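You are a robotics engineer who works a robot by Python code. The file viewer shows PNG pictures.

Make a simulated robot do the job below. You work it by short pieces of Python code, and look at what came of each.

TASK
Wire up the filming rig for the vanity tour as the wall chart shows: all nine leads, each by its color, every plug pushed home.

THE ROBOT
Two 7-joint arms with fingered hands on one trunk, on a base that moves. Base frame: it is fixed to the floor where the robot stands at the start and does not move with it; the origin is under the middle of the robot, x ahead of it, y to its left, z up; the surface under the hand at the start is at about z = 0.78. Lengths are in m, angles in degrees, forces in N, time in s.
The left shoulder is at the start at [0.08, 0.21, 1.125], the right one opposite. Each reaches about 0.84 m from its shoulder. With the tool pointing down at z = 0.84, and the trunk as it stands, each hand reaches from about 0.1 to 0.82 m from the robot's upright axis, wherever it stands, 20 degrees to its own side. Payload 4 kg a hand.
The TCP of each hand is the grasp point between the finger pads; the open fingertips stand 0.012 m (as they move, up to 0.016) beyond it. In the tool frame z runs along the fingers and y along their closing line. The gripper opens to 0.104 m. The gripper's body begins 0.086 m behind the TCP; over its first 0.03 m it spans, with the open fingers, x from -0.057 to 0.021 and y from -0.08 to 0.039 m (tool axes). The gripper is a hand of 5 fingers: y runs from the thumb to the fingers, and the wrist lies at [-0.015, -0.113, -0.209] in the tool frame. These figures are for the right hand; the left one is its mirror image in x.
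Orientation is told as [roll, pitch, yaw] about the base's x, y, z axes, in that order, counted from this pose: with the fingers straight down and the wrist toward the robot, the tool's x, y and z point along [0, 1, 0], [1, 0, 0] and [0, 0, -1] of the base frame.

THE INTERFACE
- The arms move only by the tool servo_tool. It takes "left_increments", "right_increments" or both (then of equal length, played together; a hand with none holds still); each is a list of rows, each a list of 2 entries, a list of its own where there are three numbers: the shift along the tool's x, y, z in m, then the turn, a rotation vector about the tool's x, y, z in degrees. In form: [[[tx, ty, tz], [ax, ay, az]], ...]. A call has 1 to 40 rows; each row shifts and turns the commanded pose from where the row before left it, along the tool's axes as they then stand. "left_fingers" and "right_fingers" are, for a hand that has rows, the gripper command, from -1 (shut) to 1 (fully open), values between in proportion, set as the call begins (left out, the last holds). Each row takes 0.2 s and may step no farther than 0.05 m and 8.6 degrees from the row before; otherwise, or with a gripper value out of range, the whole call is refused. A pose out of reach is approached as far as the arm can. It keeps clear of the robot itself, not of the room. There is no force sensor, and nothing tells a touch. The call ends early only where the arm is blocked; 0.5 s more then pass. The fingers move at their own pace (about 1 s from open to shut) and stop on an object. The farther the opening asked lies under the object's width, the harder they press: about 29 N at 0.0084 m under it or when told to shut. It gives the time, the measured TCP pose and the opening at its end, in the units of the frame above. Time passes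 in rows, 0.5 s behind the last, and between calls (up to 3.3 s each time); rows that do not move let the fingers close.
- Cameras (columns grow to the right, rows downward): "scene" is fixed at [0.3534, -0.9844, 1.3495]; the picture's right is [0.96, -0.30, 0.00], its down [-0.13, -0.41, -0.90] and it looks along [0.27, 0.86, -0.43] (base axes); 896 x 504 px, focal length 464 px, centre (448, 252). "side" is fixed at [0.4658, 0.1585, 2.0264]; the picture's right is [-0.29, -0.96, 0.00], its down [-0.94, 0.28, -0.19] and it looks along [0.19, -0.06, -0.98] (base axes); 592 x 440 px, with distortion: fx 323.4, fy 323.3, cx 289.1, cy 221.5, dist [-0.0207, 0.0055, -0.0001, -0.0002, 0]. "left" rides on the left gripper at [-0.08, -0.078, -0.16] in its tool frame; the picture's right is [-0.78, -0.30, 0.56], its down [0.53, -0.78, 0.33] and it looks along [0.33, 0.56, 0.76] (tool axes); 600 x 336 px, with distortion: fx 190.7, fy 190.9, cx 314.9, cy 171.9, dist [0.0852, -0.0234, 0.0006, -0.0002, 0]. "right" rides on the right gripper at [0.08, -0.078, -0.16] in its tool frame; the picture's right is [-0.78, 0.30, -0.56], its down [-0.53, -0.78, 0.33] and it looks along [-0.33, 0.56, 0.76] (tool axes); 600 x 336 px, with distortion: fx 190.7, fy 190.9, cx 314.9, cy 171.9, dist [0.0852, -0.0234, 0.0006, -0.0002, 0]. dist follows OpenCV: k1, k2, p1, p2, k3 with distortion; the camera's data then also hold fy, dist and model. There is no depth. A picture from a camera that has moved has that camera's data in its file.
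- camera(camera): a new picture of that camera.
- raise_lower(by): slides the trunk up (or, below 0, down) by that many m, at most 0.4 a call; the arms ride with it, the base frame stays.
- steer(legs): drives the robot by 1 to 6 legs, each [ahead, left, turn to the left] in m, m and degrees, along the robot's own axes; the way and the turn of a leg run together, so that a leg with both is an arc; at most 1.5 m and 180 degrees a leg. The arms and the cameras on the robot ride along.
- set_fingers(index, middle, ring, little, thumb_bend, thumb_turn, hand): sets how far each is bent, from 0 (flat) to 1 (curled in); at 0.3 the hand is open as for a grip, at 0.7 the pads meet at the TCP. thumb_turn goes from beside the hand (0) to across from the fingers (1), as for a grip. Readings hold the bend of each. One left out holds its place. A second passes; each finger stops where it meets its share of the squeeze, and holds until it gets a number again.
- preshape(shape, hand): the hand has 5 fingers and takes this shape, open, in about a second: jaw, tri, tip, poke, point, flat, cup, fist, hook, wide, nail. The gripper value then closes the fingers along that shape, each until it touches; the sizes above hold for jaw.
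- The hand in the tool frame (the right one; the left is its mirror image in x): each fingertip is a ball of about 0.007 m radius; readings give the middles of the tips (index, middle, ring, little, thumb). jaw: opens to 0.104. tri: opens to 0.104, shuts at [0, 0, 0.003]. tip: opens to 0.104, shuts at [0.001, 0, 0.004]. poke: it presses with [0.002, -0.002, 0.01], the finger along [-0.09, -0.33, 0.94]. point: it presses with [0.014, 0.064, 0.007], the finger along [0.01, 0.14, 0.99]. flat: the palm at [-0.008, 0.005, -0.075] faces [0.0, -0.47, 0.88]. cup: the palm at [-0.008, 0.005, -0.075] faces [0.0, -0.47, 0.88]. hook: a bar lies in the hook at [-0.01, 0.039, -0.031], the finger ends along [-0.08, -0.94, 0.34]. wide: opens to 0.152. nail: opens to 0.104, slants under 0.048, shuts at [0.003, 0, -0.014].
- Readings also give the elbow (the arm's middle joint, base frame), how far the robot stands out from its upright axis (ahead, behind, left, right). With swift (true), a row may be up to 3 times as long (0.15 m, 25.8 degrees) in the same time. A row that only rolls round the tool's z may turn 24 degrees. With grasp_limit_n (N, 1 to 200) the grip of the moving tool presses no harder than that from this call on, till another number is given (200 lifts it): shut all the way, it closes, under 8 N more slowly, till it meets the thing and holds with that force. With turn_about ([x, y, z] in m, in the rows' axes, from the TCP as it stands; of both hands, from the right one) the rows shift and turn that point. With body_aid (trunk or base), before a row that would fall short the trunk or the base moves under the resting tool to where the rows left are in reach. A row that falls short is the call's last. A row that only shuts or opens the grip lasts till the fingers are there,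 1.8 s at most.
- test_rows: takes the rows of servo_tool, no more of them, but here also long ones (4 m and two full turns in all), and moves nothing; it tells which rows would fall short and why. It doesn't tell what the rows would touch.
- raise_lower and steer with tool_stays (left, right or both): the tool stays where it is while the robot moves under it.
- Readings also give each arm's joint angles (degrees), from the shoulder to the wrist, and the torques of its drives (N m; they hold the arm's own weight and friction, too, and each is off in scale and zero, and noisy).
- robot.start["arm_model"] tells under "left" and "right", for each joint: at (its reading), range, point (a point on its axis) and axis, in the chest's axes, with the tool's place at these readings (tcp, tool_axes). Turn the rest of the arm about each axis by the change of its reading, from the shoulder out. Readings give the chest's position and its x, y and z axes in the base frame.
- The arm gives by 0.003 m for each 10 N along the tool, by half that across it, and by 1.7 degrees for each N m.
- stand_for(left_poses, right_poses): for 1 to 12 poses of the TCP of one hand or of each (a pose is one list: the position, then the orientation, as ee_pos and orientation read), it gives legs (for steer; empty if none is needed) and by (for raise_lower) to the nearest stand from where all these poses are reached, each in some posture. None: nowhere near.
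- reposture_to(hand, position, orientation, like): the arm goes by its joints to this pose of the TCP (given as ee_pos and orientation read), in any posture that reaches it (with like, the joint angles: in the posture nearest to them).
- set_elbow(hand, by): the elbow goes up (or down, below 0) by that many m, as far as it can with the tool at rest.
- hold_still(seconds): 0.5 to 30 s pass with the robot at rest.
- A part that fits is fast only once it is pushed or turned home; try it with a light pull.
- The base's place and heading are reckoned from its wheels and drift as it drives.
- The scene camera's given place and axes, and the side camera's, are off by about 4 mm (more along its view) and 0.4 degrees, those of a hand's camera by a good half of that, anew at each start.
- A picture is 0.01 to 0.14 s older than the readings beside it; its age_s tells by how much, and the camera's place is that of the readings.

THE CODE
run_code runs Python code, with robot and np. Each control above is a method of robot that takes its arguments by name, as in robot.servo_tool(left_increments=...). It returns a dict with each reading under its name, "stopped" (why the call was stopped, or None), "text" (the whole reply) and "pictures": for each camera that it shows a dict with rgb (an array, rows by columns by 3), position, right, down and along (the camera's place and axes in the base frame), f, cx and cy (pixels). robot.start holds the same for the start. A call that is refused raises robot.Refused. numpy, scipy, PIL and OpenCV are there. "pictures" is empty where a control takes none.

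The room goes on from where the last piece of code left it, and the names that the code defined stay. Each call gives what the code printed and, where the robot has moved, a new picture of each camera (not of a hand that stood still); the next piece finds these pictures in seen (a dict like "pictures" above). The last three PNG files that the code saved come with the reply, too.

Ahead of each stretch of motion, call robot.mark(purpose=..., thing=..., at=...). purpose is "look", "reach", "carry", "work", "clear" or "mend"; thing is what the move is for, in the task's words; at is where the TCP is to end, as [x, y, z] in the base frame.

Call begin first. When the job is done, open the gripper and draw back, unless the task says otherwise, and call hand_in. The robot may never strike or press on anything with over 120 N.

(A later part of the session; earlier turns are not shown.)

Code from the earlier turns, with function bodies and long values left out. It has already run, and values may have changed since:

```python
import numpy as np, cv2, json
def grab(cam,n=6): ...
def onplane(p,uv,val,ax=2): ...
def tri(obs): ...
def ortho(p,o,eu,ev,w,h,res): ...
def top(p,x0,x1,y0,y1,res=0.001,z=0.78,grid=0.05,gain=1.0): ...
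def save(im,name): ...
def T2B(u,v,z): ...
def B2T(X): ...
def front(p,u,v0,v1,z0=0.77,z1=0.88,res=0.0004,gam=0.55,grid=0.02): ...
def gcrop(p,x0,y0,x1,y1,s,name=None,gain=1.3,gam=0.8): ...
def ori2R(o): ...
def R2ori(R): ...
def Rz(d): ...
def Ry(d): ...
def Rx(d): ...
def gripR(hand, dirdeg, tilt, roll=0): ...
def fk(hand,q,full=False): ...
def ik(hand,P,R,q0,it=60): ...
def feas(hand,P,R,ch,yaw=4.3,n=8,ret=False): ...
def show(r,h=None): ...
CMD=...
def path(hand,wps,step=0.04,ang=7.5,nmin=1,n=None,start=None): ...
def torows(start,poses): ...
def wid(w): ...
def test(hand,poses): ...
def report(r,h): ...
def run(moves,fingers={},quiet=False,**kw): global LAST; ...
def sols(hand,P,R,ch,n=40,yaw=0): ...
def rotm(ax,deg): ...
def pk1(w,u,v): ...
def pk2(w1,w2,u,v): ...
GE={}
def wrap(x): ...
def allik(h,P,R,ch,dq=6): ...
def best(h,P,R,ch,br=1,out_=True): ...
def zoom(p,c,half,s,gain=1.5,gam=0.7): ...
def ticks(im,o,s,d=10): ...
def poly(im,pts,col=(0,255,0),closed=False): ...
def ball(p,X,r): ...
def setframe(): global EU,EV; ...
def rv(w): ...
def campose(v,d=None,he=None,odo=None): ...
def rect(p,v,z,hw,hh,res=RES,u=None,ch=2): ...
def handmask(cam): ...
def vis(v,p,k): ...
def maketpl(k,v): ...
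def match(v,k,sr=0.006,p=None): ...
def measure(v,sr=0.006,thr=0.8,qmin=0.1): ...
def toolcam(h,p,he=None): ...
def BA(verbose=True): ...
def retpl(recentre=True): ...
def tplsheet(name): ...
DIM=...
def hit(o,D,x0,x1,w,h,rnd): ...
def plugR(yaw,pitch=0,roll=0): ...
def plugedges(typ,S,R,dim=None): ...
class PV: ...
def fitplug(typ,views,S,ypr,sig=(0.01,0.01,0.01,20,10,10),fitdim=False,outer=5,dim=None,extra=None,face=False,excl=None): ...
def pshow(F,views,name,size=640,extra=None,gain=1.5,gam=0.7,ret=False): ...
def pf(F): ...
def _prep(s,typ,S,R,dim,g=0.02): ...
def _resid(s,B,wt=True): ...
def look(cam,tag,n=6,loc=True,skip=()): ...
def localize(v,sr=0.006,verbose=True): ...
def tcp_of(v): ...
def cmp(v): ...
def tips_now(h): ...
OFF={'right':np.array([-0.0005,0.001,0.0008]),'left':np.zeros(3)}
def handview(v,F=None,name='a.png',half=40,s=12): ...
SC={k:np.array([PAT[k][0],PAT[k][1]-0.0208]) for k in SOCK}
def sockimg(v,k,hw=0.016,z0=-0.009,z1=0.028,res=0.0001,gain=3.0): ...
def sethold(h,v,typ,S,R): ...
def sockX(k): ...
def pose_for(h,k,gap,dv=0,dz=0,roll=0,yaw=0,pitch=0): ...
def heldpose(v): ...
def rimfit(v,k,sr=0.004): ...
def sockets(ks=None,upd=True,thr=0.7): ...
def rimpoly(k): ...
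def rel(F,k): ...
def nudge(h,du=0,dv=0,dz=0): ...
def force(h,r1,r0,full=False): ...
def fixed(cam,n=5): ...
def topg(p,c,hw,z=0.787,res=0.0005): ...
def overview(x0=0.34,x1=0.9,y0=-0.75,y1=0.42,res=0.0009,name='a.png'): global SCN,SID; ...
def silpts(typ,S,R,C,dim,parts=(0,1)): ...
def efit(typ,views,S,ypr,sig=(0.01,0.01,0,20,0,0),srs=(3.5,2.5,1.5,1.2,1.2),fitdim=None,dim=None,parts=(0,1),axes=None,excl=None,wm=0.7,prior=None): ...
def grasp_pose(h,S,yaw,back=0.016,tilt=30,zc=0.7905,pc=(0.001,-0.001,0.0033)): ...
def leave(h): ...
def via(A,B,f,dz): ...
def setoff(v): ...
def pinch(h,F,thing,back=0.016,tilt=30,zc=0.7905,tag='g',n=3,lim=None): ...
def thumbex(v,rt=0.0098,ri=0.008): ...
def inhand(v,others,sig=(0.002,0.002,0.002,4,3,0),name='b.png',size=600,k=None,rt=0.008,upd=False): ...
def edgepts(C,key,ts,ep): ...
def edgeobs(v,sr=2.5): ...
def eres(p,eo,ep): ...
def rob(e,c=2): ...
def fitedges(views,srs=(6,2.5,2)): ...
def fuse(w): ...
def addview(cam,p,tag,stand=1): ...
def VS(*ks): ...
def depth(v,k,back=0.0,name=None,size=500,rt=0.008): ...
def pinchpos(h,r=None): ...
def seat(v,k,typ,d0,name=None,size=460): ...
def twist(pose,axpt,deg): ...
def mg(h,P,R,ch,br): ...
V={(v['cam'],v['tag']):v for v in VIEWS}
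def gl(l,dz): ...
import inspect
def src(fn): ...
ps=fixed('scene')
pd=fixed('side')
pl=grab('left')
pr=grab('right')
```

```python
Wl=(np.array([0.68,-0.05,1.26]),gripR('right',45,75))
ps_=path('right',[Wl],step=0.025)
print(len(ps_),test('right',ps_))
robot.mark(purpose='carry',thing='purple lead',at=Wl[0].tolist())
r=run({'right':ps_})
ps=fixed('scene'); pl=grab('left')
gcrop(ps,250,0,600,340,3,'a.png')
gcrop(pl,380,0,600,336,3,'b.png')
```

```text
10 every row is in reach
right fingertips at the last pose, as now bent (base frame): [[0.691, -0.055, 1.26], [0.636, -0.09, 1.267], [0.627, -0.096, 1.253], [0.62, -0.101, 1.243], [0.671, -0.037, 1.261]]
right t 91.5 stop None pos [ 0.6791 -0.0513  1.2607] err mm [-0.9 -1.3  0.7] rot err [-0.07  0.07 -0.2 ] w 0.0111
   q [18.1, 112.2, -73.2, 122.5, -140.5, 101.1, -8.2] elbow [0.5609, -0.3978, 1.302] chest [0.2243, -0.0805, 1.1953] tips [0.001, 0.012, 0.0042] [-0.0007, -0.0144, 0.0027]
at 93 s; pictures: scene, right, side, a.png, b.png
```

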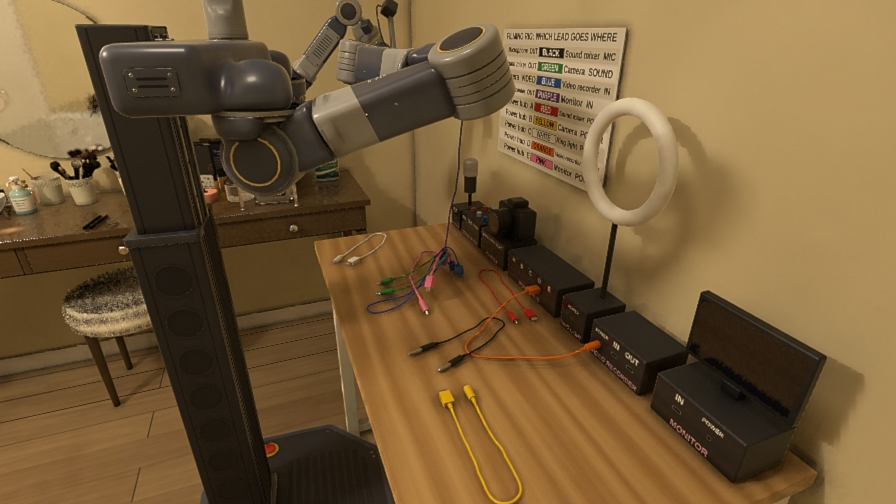

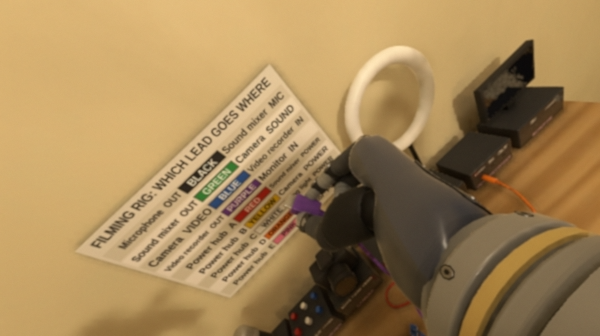

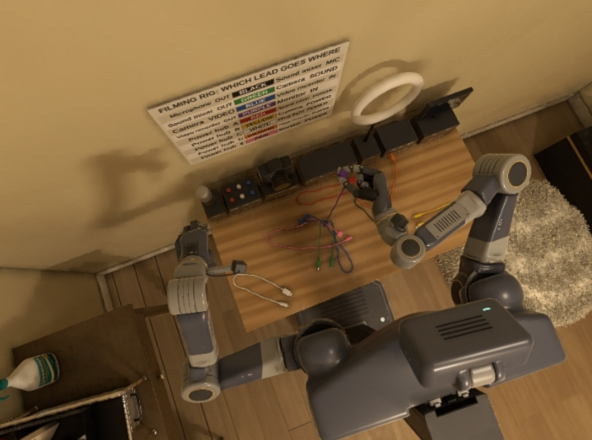

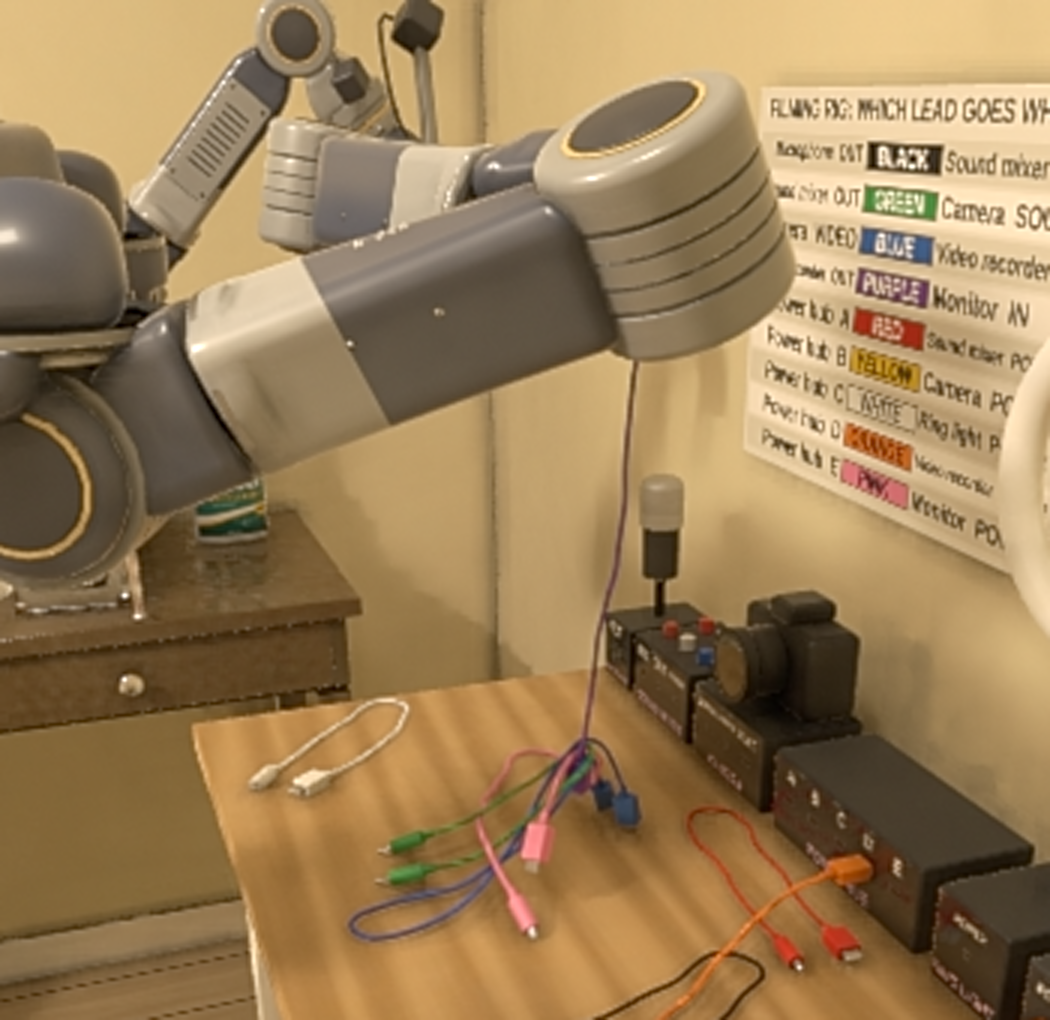

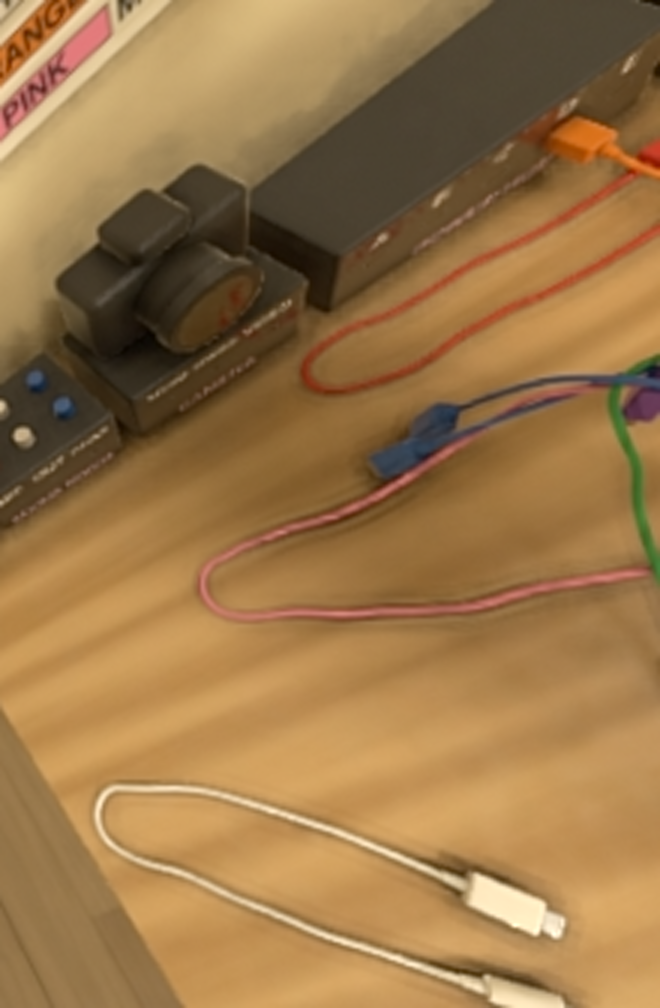

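```python
ps=fixed('scene',10); pd=fixed('side',10)
gcrop(ps,395,225,485,305,13,'a.png',gain=1.6)
gcrop(pd,255,180,375,290,9,'b.png',gain=1.5)
gcrop(pl,490,80,600,200,9,'c.png',gain=1.5)
```

```text
at 93 s; pictures: a.png, b.png, c.png
```

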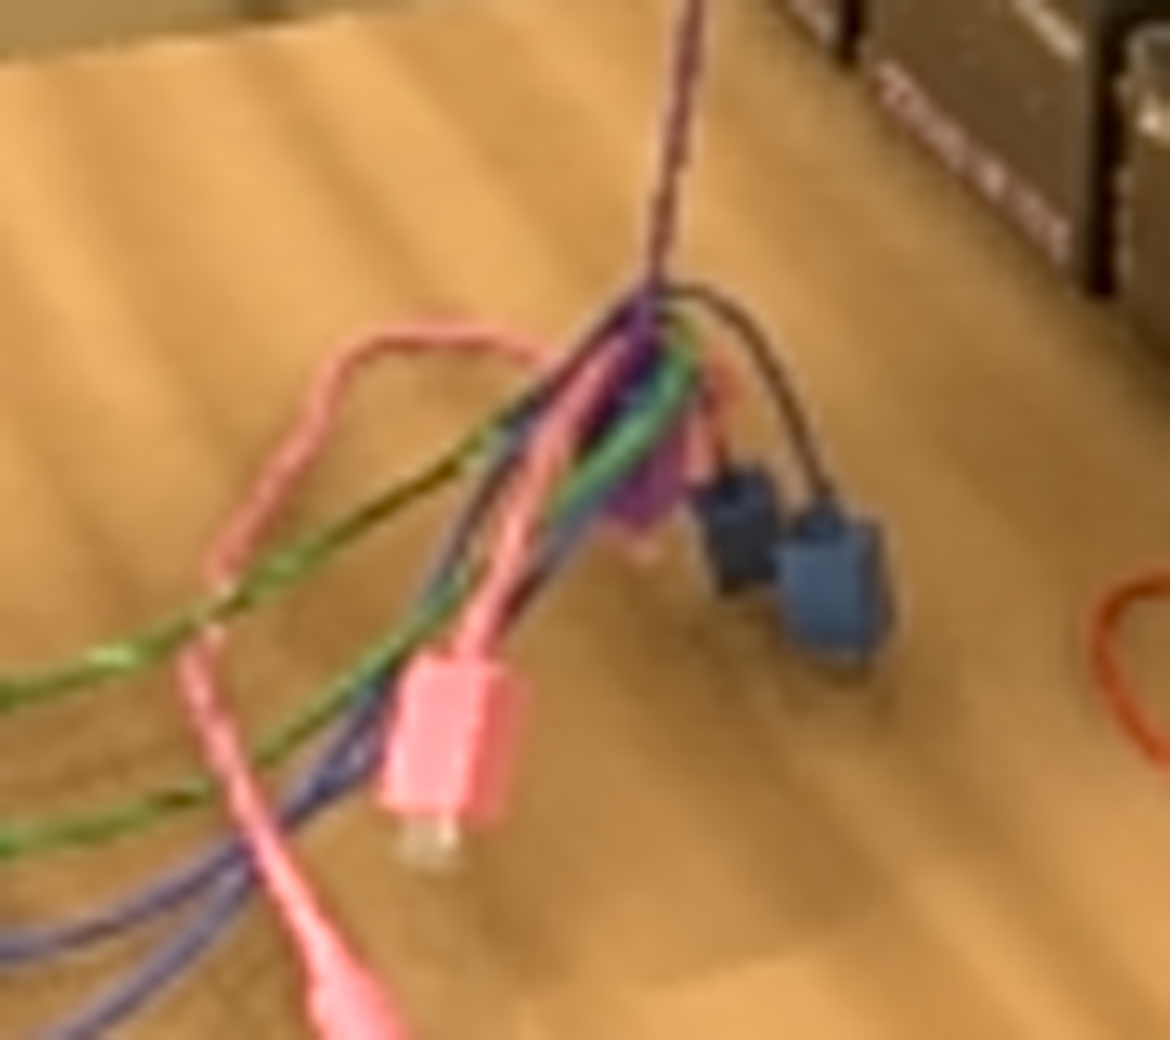

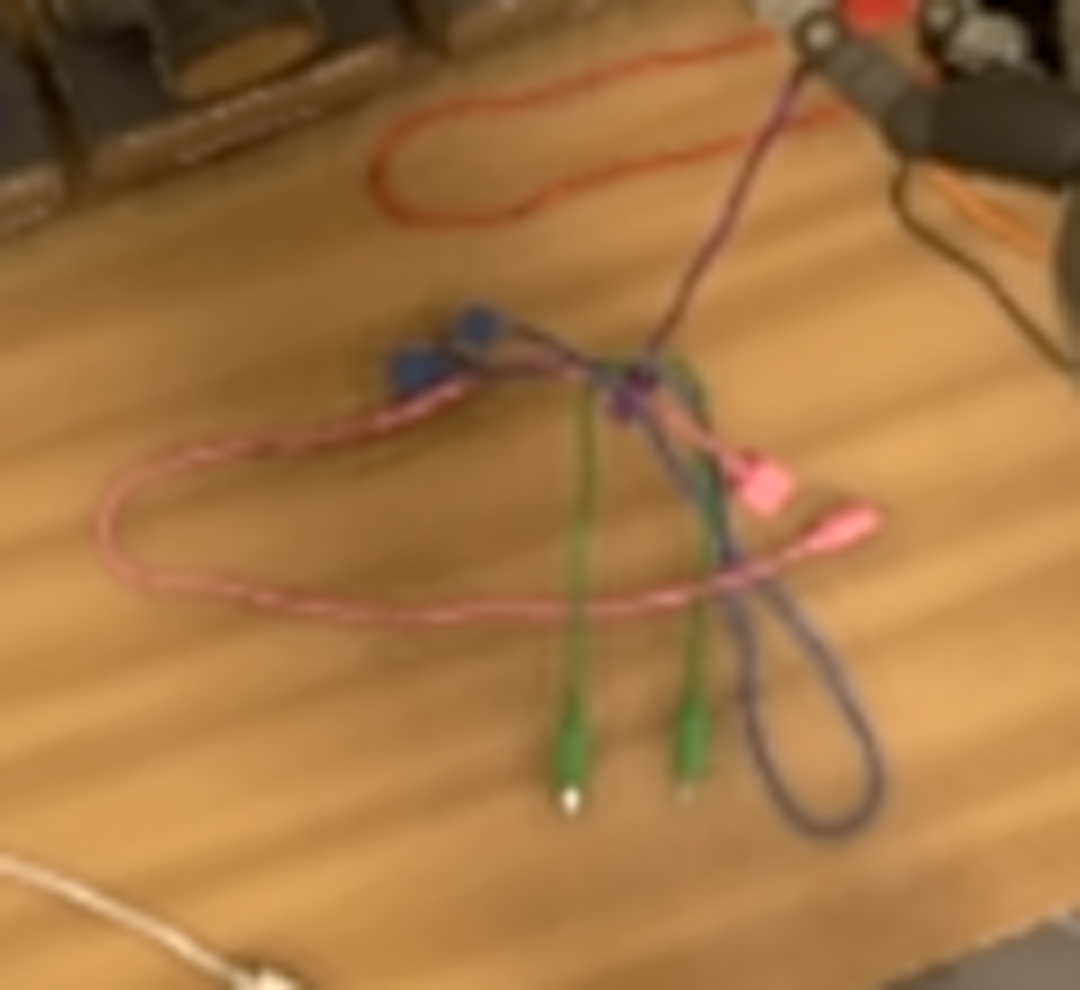

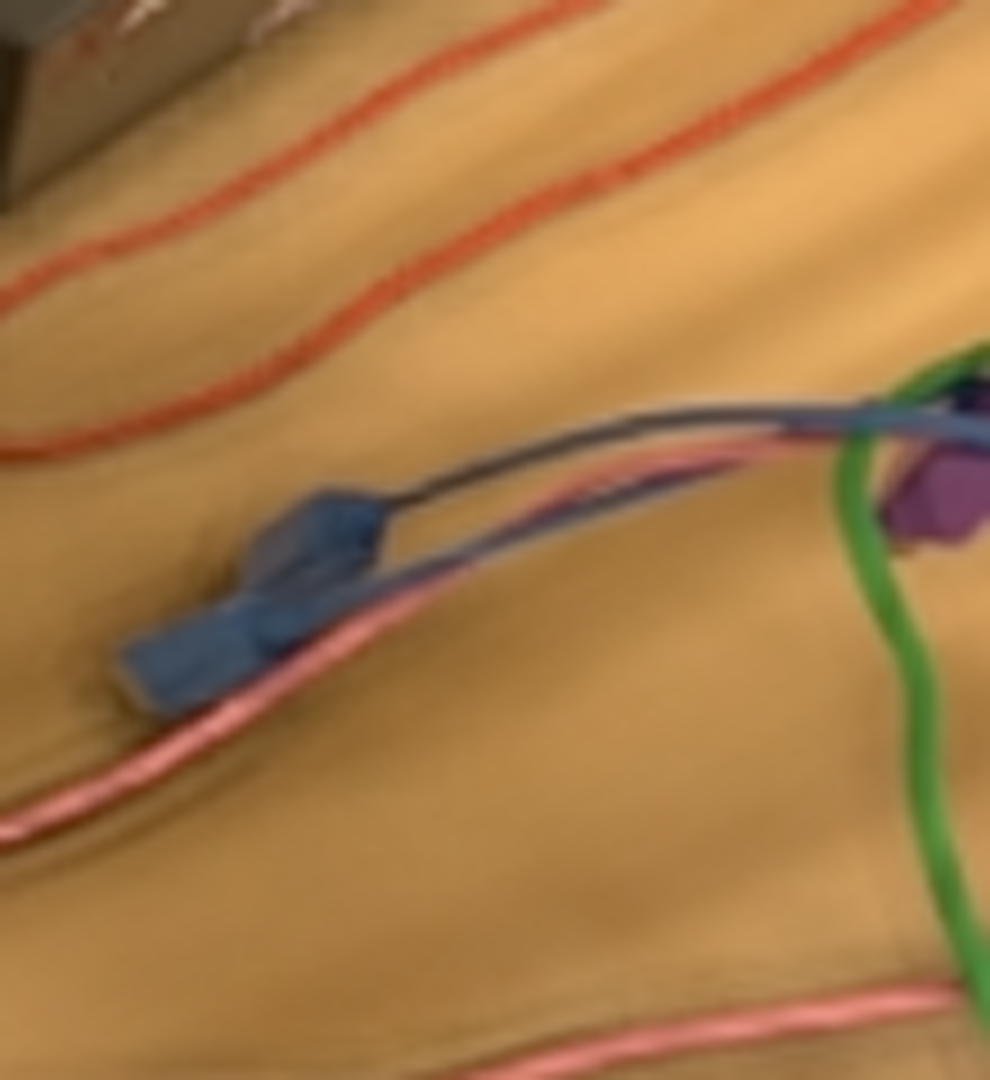

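```python
def px(o,s,xy): return np.array(o)+(np.array(xy)+0.5)/s-0.5
K=tri([(ps,px((395,225),13,(645,330))),(pd,px((255,180),9,(638,380)))]); print(K)
ch=np.array(r['chest position'])
for P in [(0.60,-0.05,1.26),(0.56,-0.05,1.26),(0.52,-0.05,1.25),(0.56,-0.10,1.26),(0.56,0.0,1.27)]:
    print(P,[(d,t,mg('right',P,gripR('right',d,t),ch,1)[:3]) for d in (30,45,60,80,100) for t in (30,50,75)])
print(r['text'][-1500:])
```

```text
(array([ 0.6367, -0.0323,  0.885 ]), [array([-0.3,  0.1]), array([-0. , -0.2])])
(0.6, -0.05, 1.26) [(30, 30, '-23'), (30, 50, '-11'), (30, 75, '9[1'), (45, 30, '-14'), (45, 50, '-4['), (45, 75, '6[1'), (60, 30, '-3['), (60, 50, '-1['), (60, 75, '10['), (80, 30, '9[1'), (80, 50, '19['), (80, 75, '11['), (100, 30, '17['), (100, 50, '32['), (100, 75, '22[')]
(0.56, -0.05, 1.26) [(30, 30, '-24'), (30, 50, '-11'), (30, 75, '8[1'), (45, 30, '-25'), (45, 50, '-14'), (45, 75, '6[1'), (60, 30, '-17'), (60, 50, '0[1'), (60, 75, '-1['), (80, 30, '0[1'), (80, 50, '12['), (80, 75, '5[1'), (100, 30, '13['), (100, 50, '26['), (100, 75, '15[')]
(0.52, -0.05, 1.25) [(30, 30, '-25'), (30, 50, '-11'), (30, 75, '7[1'), (45, 30, '-25'), (45, 50, '-12'), (45, 75, '7[1'), (60, 30, '-22'), (60, 50, '-21'), (60, 75, '-1['), (80, 30, '0[1'), (80, 50, '9[1'), (80, 75, '--'), (100, 30, '9[1'), (100, 50, '19['), (100, 75, '7[1')]
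(0.56, -0.1, 1.26) [(30, 30, '-24'), (30, 50, '-12'), (30, 75, '8[1'), (45, 30, '-26'), (45, 50, '-19'), (45, 75, '0[1'), (60, 30, '-13'), (60, 50, '-8['), (60, 75, '1[1'), (80, 30, '3[1'), (80, 50, '14['), (80, 75, '3[1'), (100, 30, '17['), (100, 50, '25['), (100, 75, '15[')]
(0.56, 0.0, 1.27) [(30, 30, '-24'), (30, 50, '-11'), (30, 75, '8[1'), (45, 30, '-23'), (45, 50, '-11'), (45, 75, '8[1'), (60, 30, '-16'), (60, 50, '-5['), (60, 75, '3[1'), (80, 30, '0[1'), (80, 50, '10['), (80, 75, '11['), (100, 30, '10['), (100, 50, '26['), (100, 75, '18[')]
clock: 91.5
left_ee_pos: [0.6111, 0.3314, 1.1908]
left_orientation: [-0.1, 0.1, -0.1]
left_width: 0.1033
left_shape: jaw
left_bend: [0.3, 0.3, 0.3, 0.3, 0.3, 0.97]
left_fingertips: [[-0.0065, 0.0581, 0.0031], [0.0108, 0.0592, 0.0039], [0.0278, 0.0599, -0.0003], [0.0429, 0.0568, -0.0193], [-0.0002, -0.0585, 0.0027]]
left_joint angles: [86.1, 90.0, -41.0, 99.5, 89.7, -102.3, 12.4]
left_joint torques: [0.2, 12.38, 3.83, -0.89, -0.15, 0.82, 0.12]
left_elbow: [0.3088, 0.4278, 1.185]
right_ee_pos: [0.6791, -0.0513, 1.2607]
right_orientation: [74.9, 0.0, -45.2]
right_width: 0.0111
right_shape: tip
right_bend: [0.65, 1.0, 1.0, 1.0, 0.64, 1.0]
right_fingertips: [[0.001, 0.012, 0.0042], [-0.0093, -0.0024, -0.059], [-0.0244, -0.0035, -0.0653], [-0.0368, -0.0063, -0.071], [-0.0007, -0.0144, 0.0027]]
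right_joint angles: [18.1, 112.2, -73.2, 122.5, -140.5, 101.1, -8.2]
right_joint torques: [-0.5, 9.91, 4.04, -2.97, -1.49, 0.09, 0.11]
right_elbow: [0.5609, -0.3978, 1.302]
right joints allow a turn about the tool's z of: [280.0, 0.0]
trunk travel left (down, up): [-0.57, 0.27]
robot x, y, heading: [0.2233, -0.083, -0.2]
stands out: [0.48, 0.27, 0.568, 0.376]
chest position: [0.2243, -0.0805, 1.1953]
chest axes: [[1.0, -0.0015, -0.0021], [0.0015, 1.0, -0.001], [0.0021, 0.001, 1.0]]
at 93 s; pictures: none, as the robot has not moved
```

```python
Wm=(np.array([0.56,-0.06,1.275]),gripR('right',85,55))
ps_=path('right',[Wm],step=0.03)
print(len(ps_),test('right',ps_))
robot.mark(purpose='mend',thing='purple lead',at=Wm[0].tolist())
r=run({'right':ps_})
ps=fixed('scene',8); pd=fixed('side',8)
gcrop(ps,340,200,500,330,8,'a.png',gain=1.5)
gcrop(pd,255,180,385,300,8,'b.png',gain=1.5)
```

```text
8 every row is in reach
right fingertips at the last pose, as now bent (base frame): [[0.572, -0.057, 1.274], [0.553, -0.113, 1.302], [0.55, -0.127, 1.293], [0.547, -0.138, 1.286], [0.545, -0.057, 1.274]]
right t 95.1 stop None pos [ 0.5588 -0.0614  1.2752] err mm [-1.2 -1.4  0.2] rot err [ 0.21  0.08 -0.1 ] w 0.011
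   q [36.7, 102.8, -36.7, 126.7, -97.6, 85.8, -59.1] elbow [0.5308, -0.4801, 1.2449] chest [0.2241, -0.0809, 1.1955] tips [0.001, 0.012, 0.0042] [0.0002, -0.0149, 0.0023]
at 98 s; pictures: scene, right, side, a.png, b.png
```

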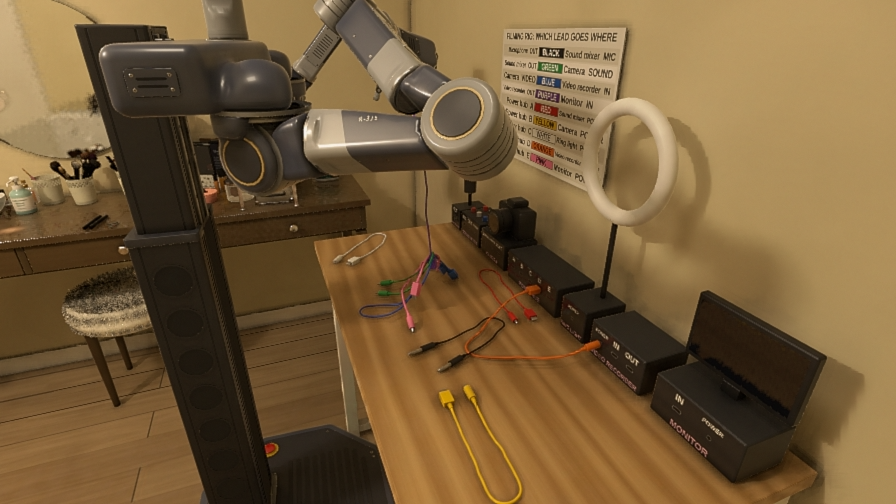

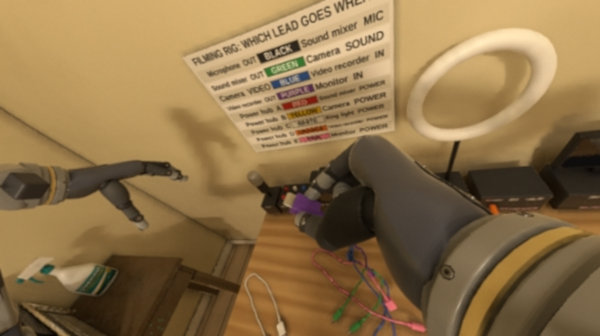

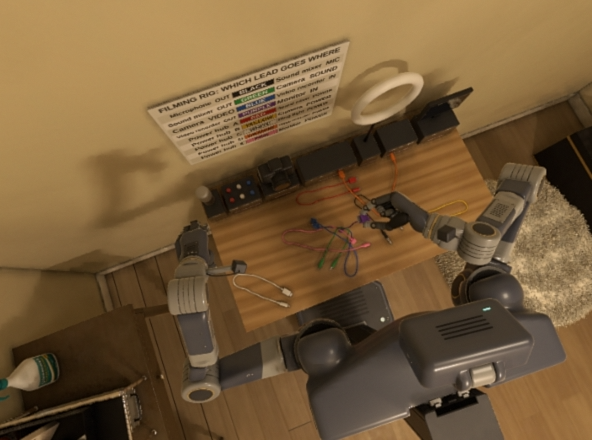

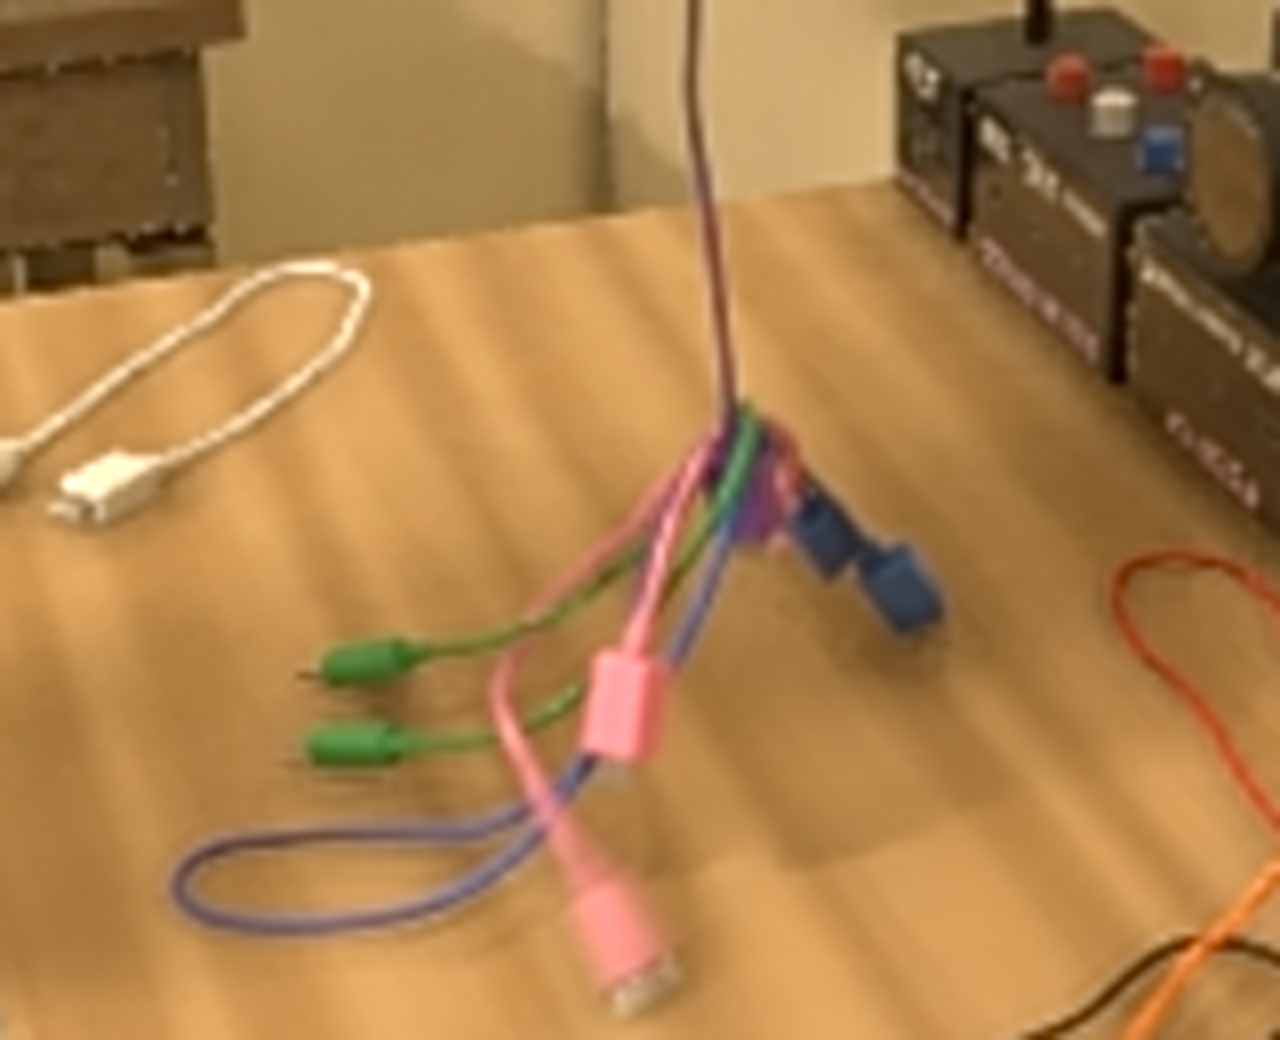

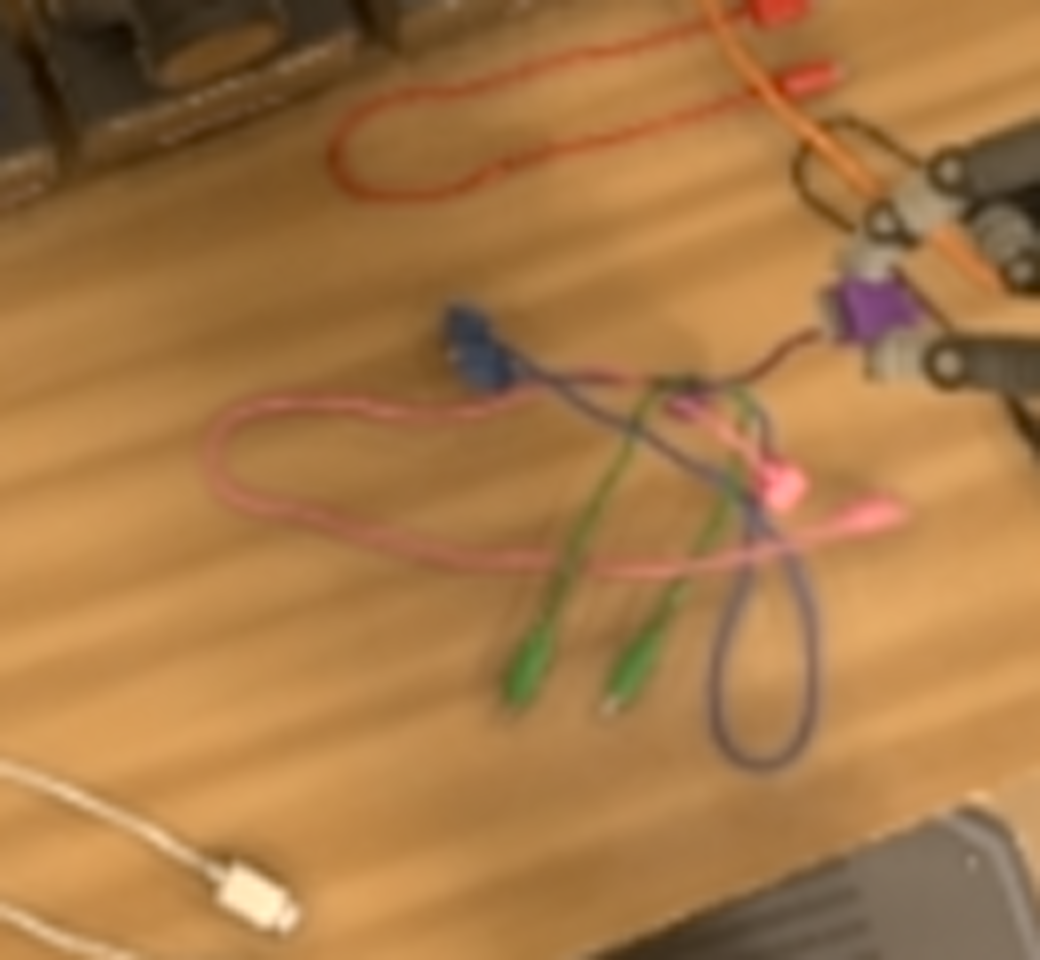

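```python
os_=((340,200),8); od_=((255,180),8)
def T2(a,b): 
    X,e=tri([(ps,px(*os_,a)),(pd,px(*od_,b))]); return np.round(X,4),np.round(e,1).tolist()
print('knot',T2((735,430),(690,390)))
print('g1 body',T2((365,660),(530,665)))
print('g2 body',T2((352,745),(635,665)))
print('pink usb',T2((625,700),(783,485)))
print('pink dc',T2((620,930),(868,515)))
print('blueA',T2((900,585),(465,328)),'blueB',T2((825,535),(487,365)))
print('blueA',T2((900,585),(487,365)),'blueB',T2((825,535),(465,328)))
print('blue loop',T2((180,890),(765,768)))
pr=grab('right',8)
gcrop(pr,290,220,450,336,8,'c.png',gain=1.4)
```

```text
knot (array([ 0.5953, -0.0741,  0.9011]), [[0.1, -0.0], [0.0, 0.0]])
g1 body (array([0.5028, 0.0187, 0.7937]), [[0.7, -0.1], [0.1, 0.4]])
g2 body (array([ 0.4893, -0.0293,  0.7926]), [[0.3, -0.0], [0.0, 0.2]])
pink usb (array([ 0.5498, -0.1135,  0.8429]), [[-1.0, 0.2], [-0.1, -0.6]])
pink dc (array([ 0.5317, -0.1586,  0.7991]), [[-3.1, 0.5], [-0.3, -1.7]])
blueA (array([ 0.6672, -0.0002,  0.8035]), [[-0.1, 0.0], [-0.0, -0.1]]) blueB (array([ 0.643 , -0.0017,  0.8256]), [[0.1, -0.0], [0.0, 0.1]])
blueA (array([ 0.6556, -0.0066,  0.8066]), [[-3.8, 0.7], [-0.2, -2.5]]) blueB (array([0.6542, 0.0045, 0.8231]), [[3.8, -0.8], [0.3, 2.5]])
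blue loop (array([ 0.4284, -0.0752,  0.7811]), [[-1.1, 0.1], [-0.2, -0.7]])
at 102 s; pictures: c.png
```

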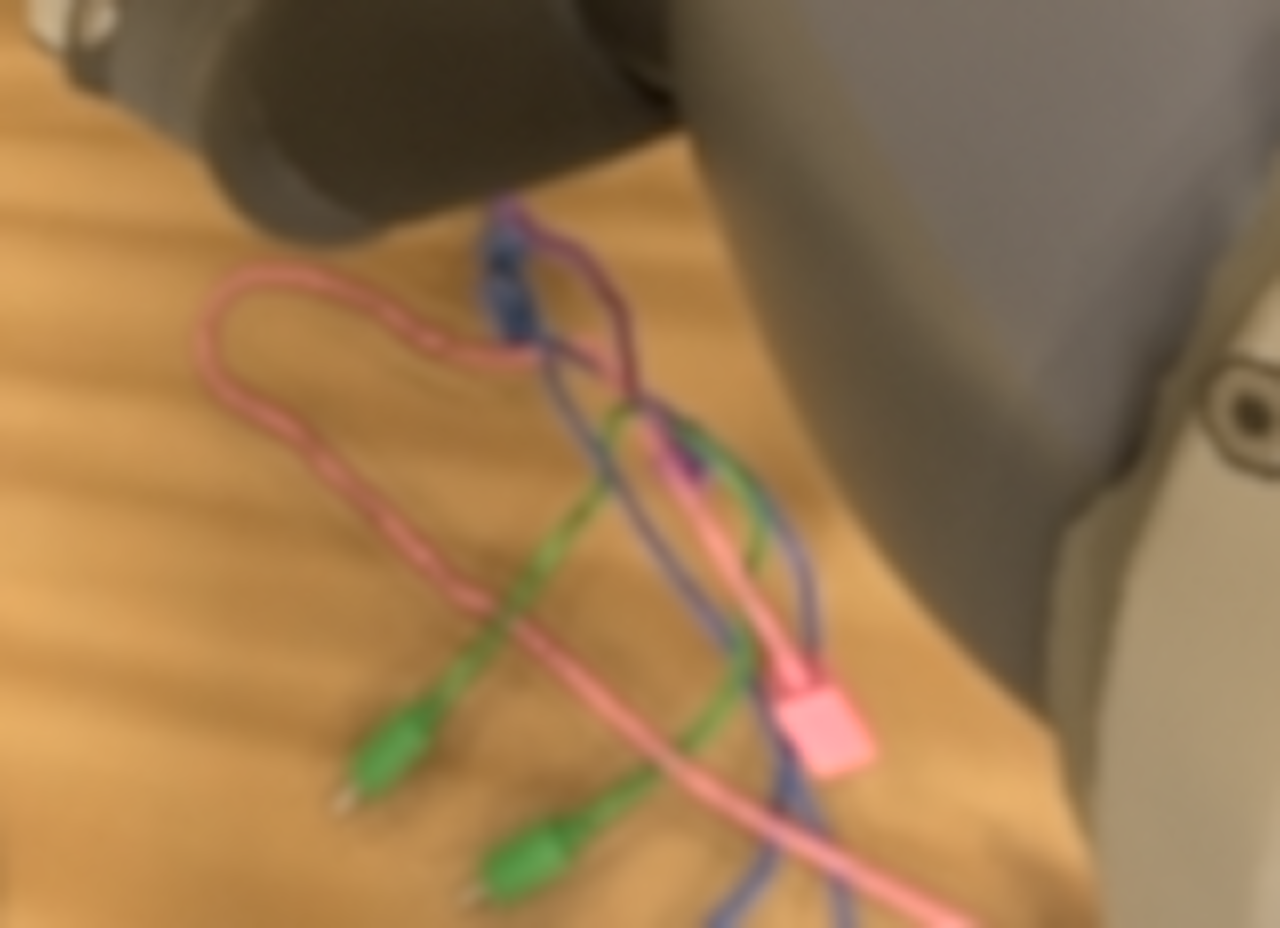

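```python
vr=look('right','hang',8,loc=True); V['rhang']=vr; pr=campose(vr)
or_=((290,220),8)
def T3(a,b,c):
    X,e=tri([(ps,px(*os_,a)),(pd,px(*od_,b)),(pr,px(*or_,c))]); return X,np.round(e,1).tolist()
sh,e1=T3((322,665),(518,700),(358,785)); re,e2=T3((415,652),(543,632),(428,712)); print(sh,e1,re,e2)
d=sh-re; yaw=np.degrees(np.arctan2(d[1],d[0])); pit=np.degrees(np.arcsin(d[2]/np.linalg.norm(d))); print(np.linalg.norm(d),yaw,pit)
vs=[('s',ps),('d',pd),('r',pr)]
Fg=efit('j35',vs,sh,[yaw,pit,0],sig=(0.004,0.004,0.004,15,15,0),srs=(2,1.5,1.2,1.2)); pf(Fg); pshow(Fg,vs,'a.png',420)
print(robot.start.keys())
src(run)
```

```text
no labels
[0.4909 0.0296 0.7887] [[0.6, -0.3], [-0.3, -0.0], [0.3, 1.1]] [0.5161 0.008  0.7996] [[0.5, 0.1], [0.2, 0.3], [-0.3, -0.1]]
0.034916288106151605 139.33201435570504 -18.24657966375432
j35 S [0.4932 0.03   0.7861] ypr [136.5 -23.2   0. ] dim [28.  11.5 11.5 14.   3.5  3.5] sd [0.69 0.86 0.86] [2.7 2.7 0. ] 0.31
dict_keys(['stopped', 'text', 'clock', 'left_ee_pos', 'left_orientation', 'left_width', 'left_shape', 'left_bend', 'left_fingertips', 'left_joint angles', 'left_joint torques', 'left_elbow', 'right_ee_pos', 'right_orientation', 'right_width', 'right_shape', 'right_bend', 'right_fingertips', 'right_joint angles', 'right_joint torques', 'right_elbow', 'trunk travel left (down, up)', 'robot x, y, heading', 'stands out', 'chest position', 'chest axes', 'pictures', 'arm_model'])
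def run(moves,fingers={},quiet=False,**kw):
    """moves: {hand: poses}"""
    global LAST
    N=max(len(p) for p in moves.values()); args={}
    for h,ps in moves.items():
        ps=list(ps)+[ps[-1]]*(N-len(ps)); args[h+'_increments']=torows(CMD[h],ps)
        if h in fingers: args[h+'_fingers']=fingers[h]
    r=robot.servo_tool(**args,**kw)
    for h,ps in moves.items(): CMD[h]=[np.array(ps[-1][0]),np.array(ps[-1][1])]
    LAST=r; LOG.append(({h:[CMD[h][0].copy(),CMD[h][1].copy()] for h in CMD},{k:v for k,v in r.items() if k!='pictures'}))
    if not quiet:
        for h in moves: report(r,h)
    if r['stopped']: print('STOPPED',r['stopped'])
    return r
at 106 s; pictures: a.png
```

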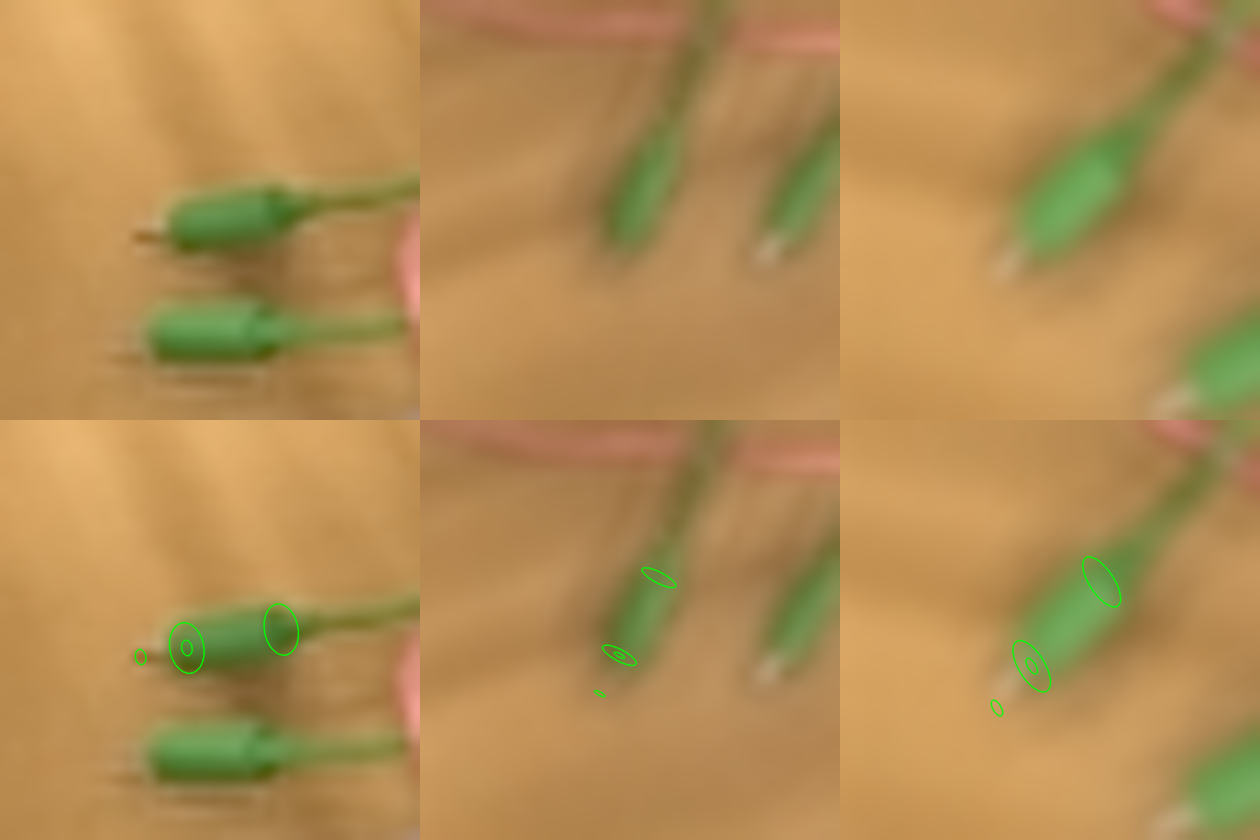

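```python
def grasp_pose2(h,S,yaw,pitch=0,back=0.016,tilt=30,dz=0,pc=(0.001,-0.001,0.0033),roll=0):
    R=gripR(h,yaw,tilt+pitch,roll); c=np.array(S,float)-back*plugR(yaw,pitch,0)[:,0]+[0,0,dz]
    pc=np.array(pc)*([1,1,1] if h=='right' else [-1,1,1])
    return c-R@pc-OFF[h],R
print(plugR(138,-20,0)[:,0])
G=grasp_pose2('left',[0.492,0.030,0.788],138,-20); print(G[0])
for t in (0,10,20,30): print(t,mg('left',G[0],gripR('left',138,t),ch,-1))
Hv=(G[0]+[0,0,0.035],G[1])
W1=(np.array([0.56,0.15,0.95]),gripR('left',-175,8))
pp=path('left',[W1,Hv]); print(len(pp),test('left',pp))
for P,R in pp[::2]+[pp[-1]]:
    b=best('left',P,R,ch,-1); print(np.round(P,3),'wrist',np.round(P+R@[0.015,-0.113,-0.209],3),'cam',np.round(P+R@[-0.08,-0.078,-0.16],3),None if b is None else (np.round(b[0]),np.round(b[1],2),int(b[2])))
print(GE['left']['rg'])
```

```text
[-0.6983  0.6288 -0.342 ]
[0.5037 0.0182 0.7965]
0 39[102, 90, -76, -84]
10 37[95, 99, -77, -79]
20 33[87, 105, -81, -76]
30 33[78, 118, -82, -75]
19 every row is in reach
left fingertips at the last pose, as now bent (base frame): [[0.459, -0.022, 0.83], [0.47, -0.034, 0.826], [0.483, -0.046, 0.827], [0.498, -0.056, 0.843], [0.541, 0.061, 0.83]]
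[0.611 0.324 1.18 ] wrist [0.501 0.348 1.389] cam [0.529 0.251 1.341] (array([ 91.,  93., -48., 100.,  97., -94.,   9.]), array([0.28, 0.43, 1.2 ]), 16)
[0.606 0.297 1.135] wrist [0.51  0.352 1.346] cam [0.511 0.25  1.299] (array([ 88.,  83., -48., 104.,  97., -97.,  -3.]), array([0.3 , 0.43, 1.14]), 18)
[0.598 0.267 1.092] wrist [0.523 0.349 1.303] cam [0.497 0.249 1.258] (array([ 88.,  77., -54., 106., 101., -95., -15.]), array([0.3 , 0.42, 1.12]), 19)
[0.589 0.235 1.05 ] wrist [0.541 0.337 1.26 ] cam [0.49  0.246 1.218] (array([ 86.,  72., -60., 107., 102., -95., -26.]), array([0.3 , 0.41, 1.09]), 20)
[0.578 0.202 1.008] wrist [0.562 0.316 1.217] cam [0.488 0.24  1.178] (array([ 86.,  73., -72., 108., 107., -89., -39.]), array([0.3 , 0.41, 1.1 ]), 20)
[0.566 0.167 0.968] wrist [0.584 0.284 1.174] cam [0.493 0.23  1.138] (array([ 82.,  92., -96., 107., 125., -69., -59.]), array([0.32, 0.43, 1.21]), 24)
[0.553 0.13  0.929] wrist [0.604 0.24  1.134] cam [0.501 0.21  1.099] (array([  73.,   88., -102.,  106.,  122.,  -69.,  -67.]), array([0.37, 0.42, 1.19]), 33)
[0.536 0.089 0.891] wrist [0.616 0.182 1.095] cam [0.508 0.18  1.062] (array([  64.,   77., -102.,  105.,  112.,  -75.,  -69.]), array([0.41, 0.4 , 1.13]), 39)
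[0.517 0.046 0.854] wrist [0.619 0.114 1.058] cam [0.515 0.14  1.025] (array([  51.,   75., -108.,  102.,  110.,  -73.,  -75.]), array([0.47, 0.37, 1.12]), 39)
[0.504 0.018 0.832] wrist [0.617 0.068 1.035] cam [0.518 0.11  1.003] (array([  43.,   69., -108.,   99.,  106.,  -75.,  -77.]), array([0.5 , 0.34, 1.1 ]), 39)
[0.504 0.018 0.832] wrist [0.617 0.068 1.035] cam [0.518 0.11  1.003] (array([  43.,   69., -108.,   99.,  106.,  -75.,  -77.]), array([0.5 , 0.34, 1.1 ]), 39)
[[-107.  107.]
 [ -66.  124.]
 [-147.  147.]
 [   2.  147.]
 [-164.  164.]
 [-115.  115.]
 [-172.  172.]]
at 107 s; pictures: scene, side
```

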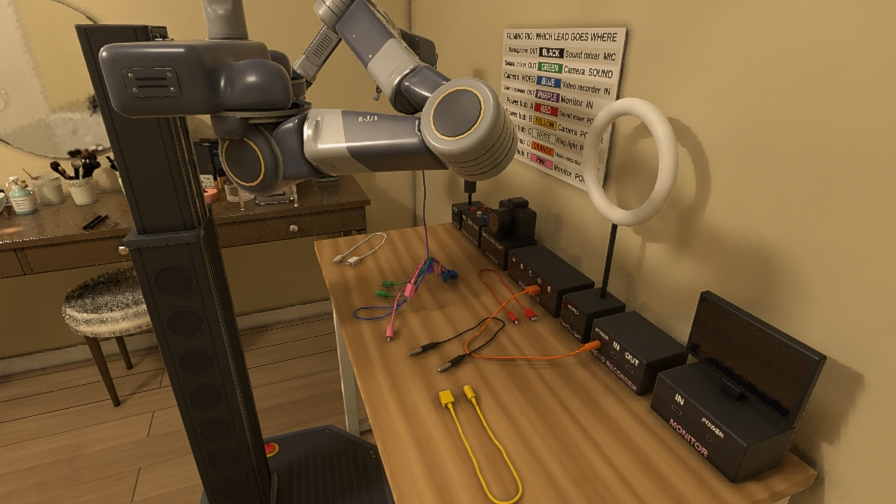

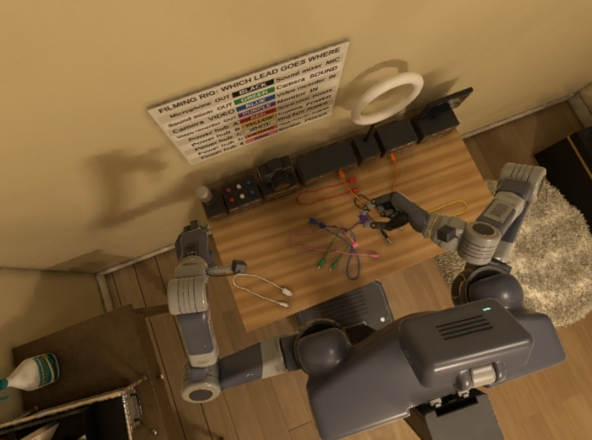

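```python
ps0=fixed('scene',4)
r=robot.hold_still(seconds=6)
ps=fixed('scene',6); pd=fixed('side',6)
save(np.hstack([gcrop(q,340,230,480,350,5,gain=1.5) for q in (ps0,ps)]),'a.png')
gcrop(pd,265,180,395,300,8,'b.png',gain=1.5)
```

```text
at 113 s; pictures: scene, side, a.png, b.png
```

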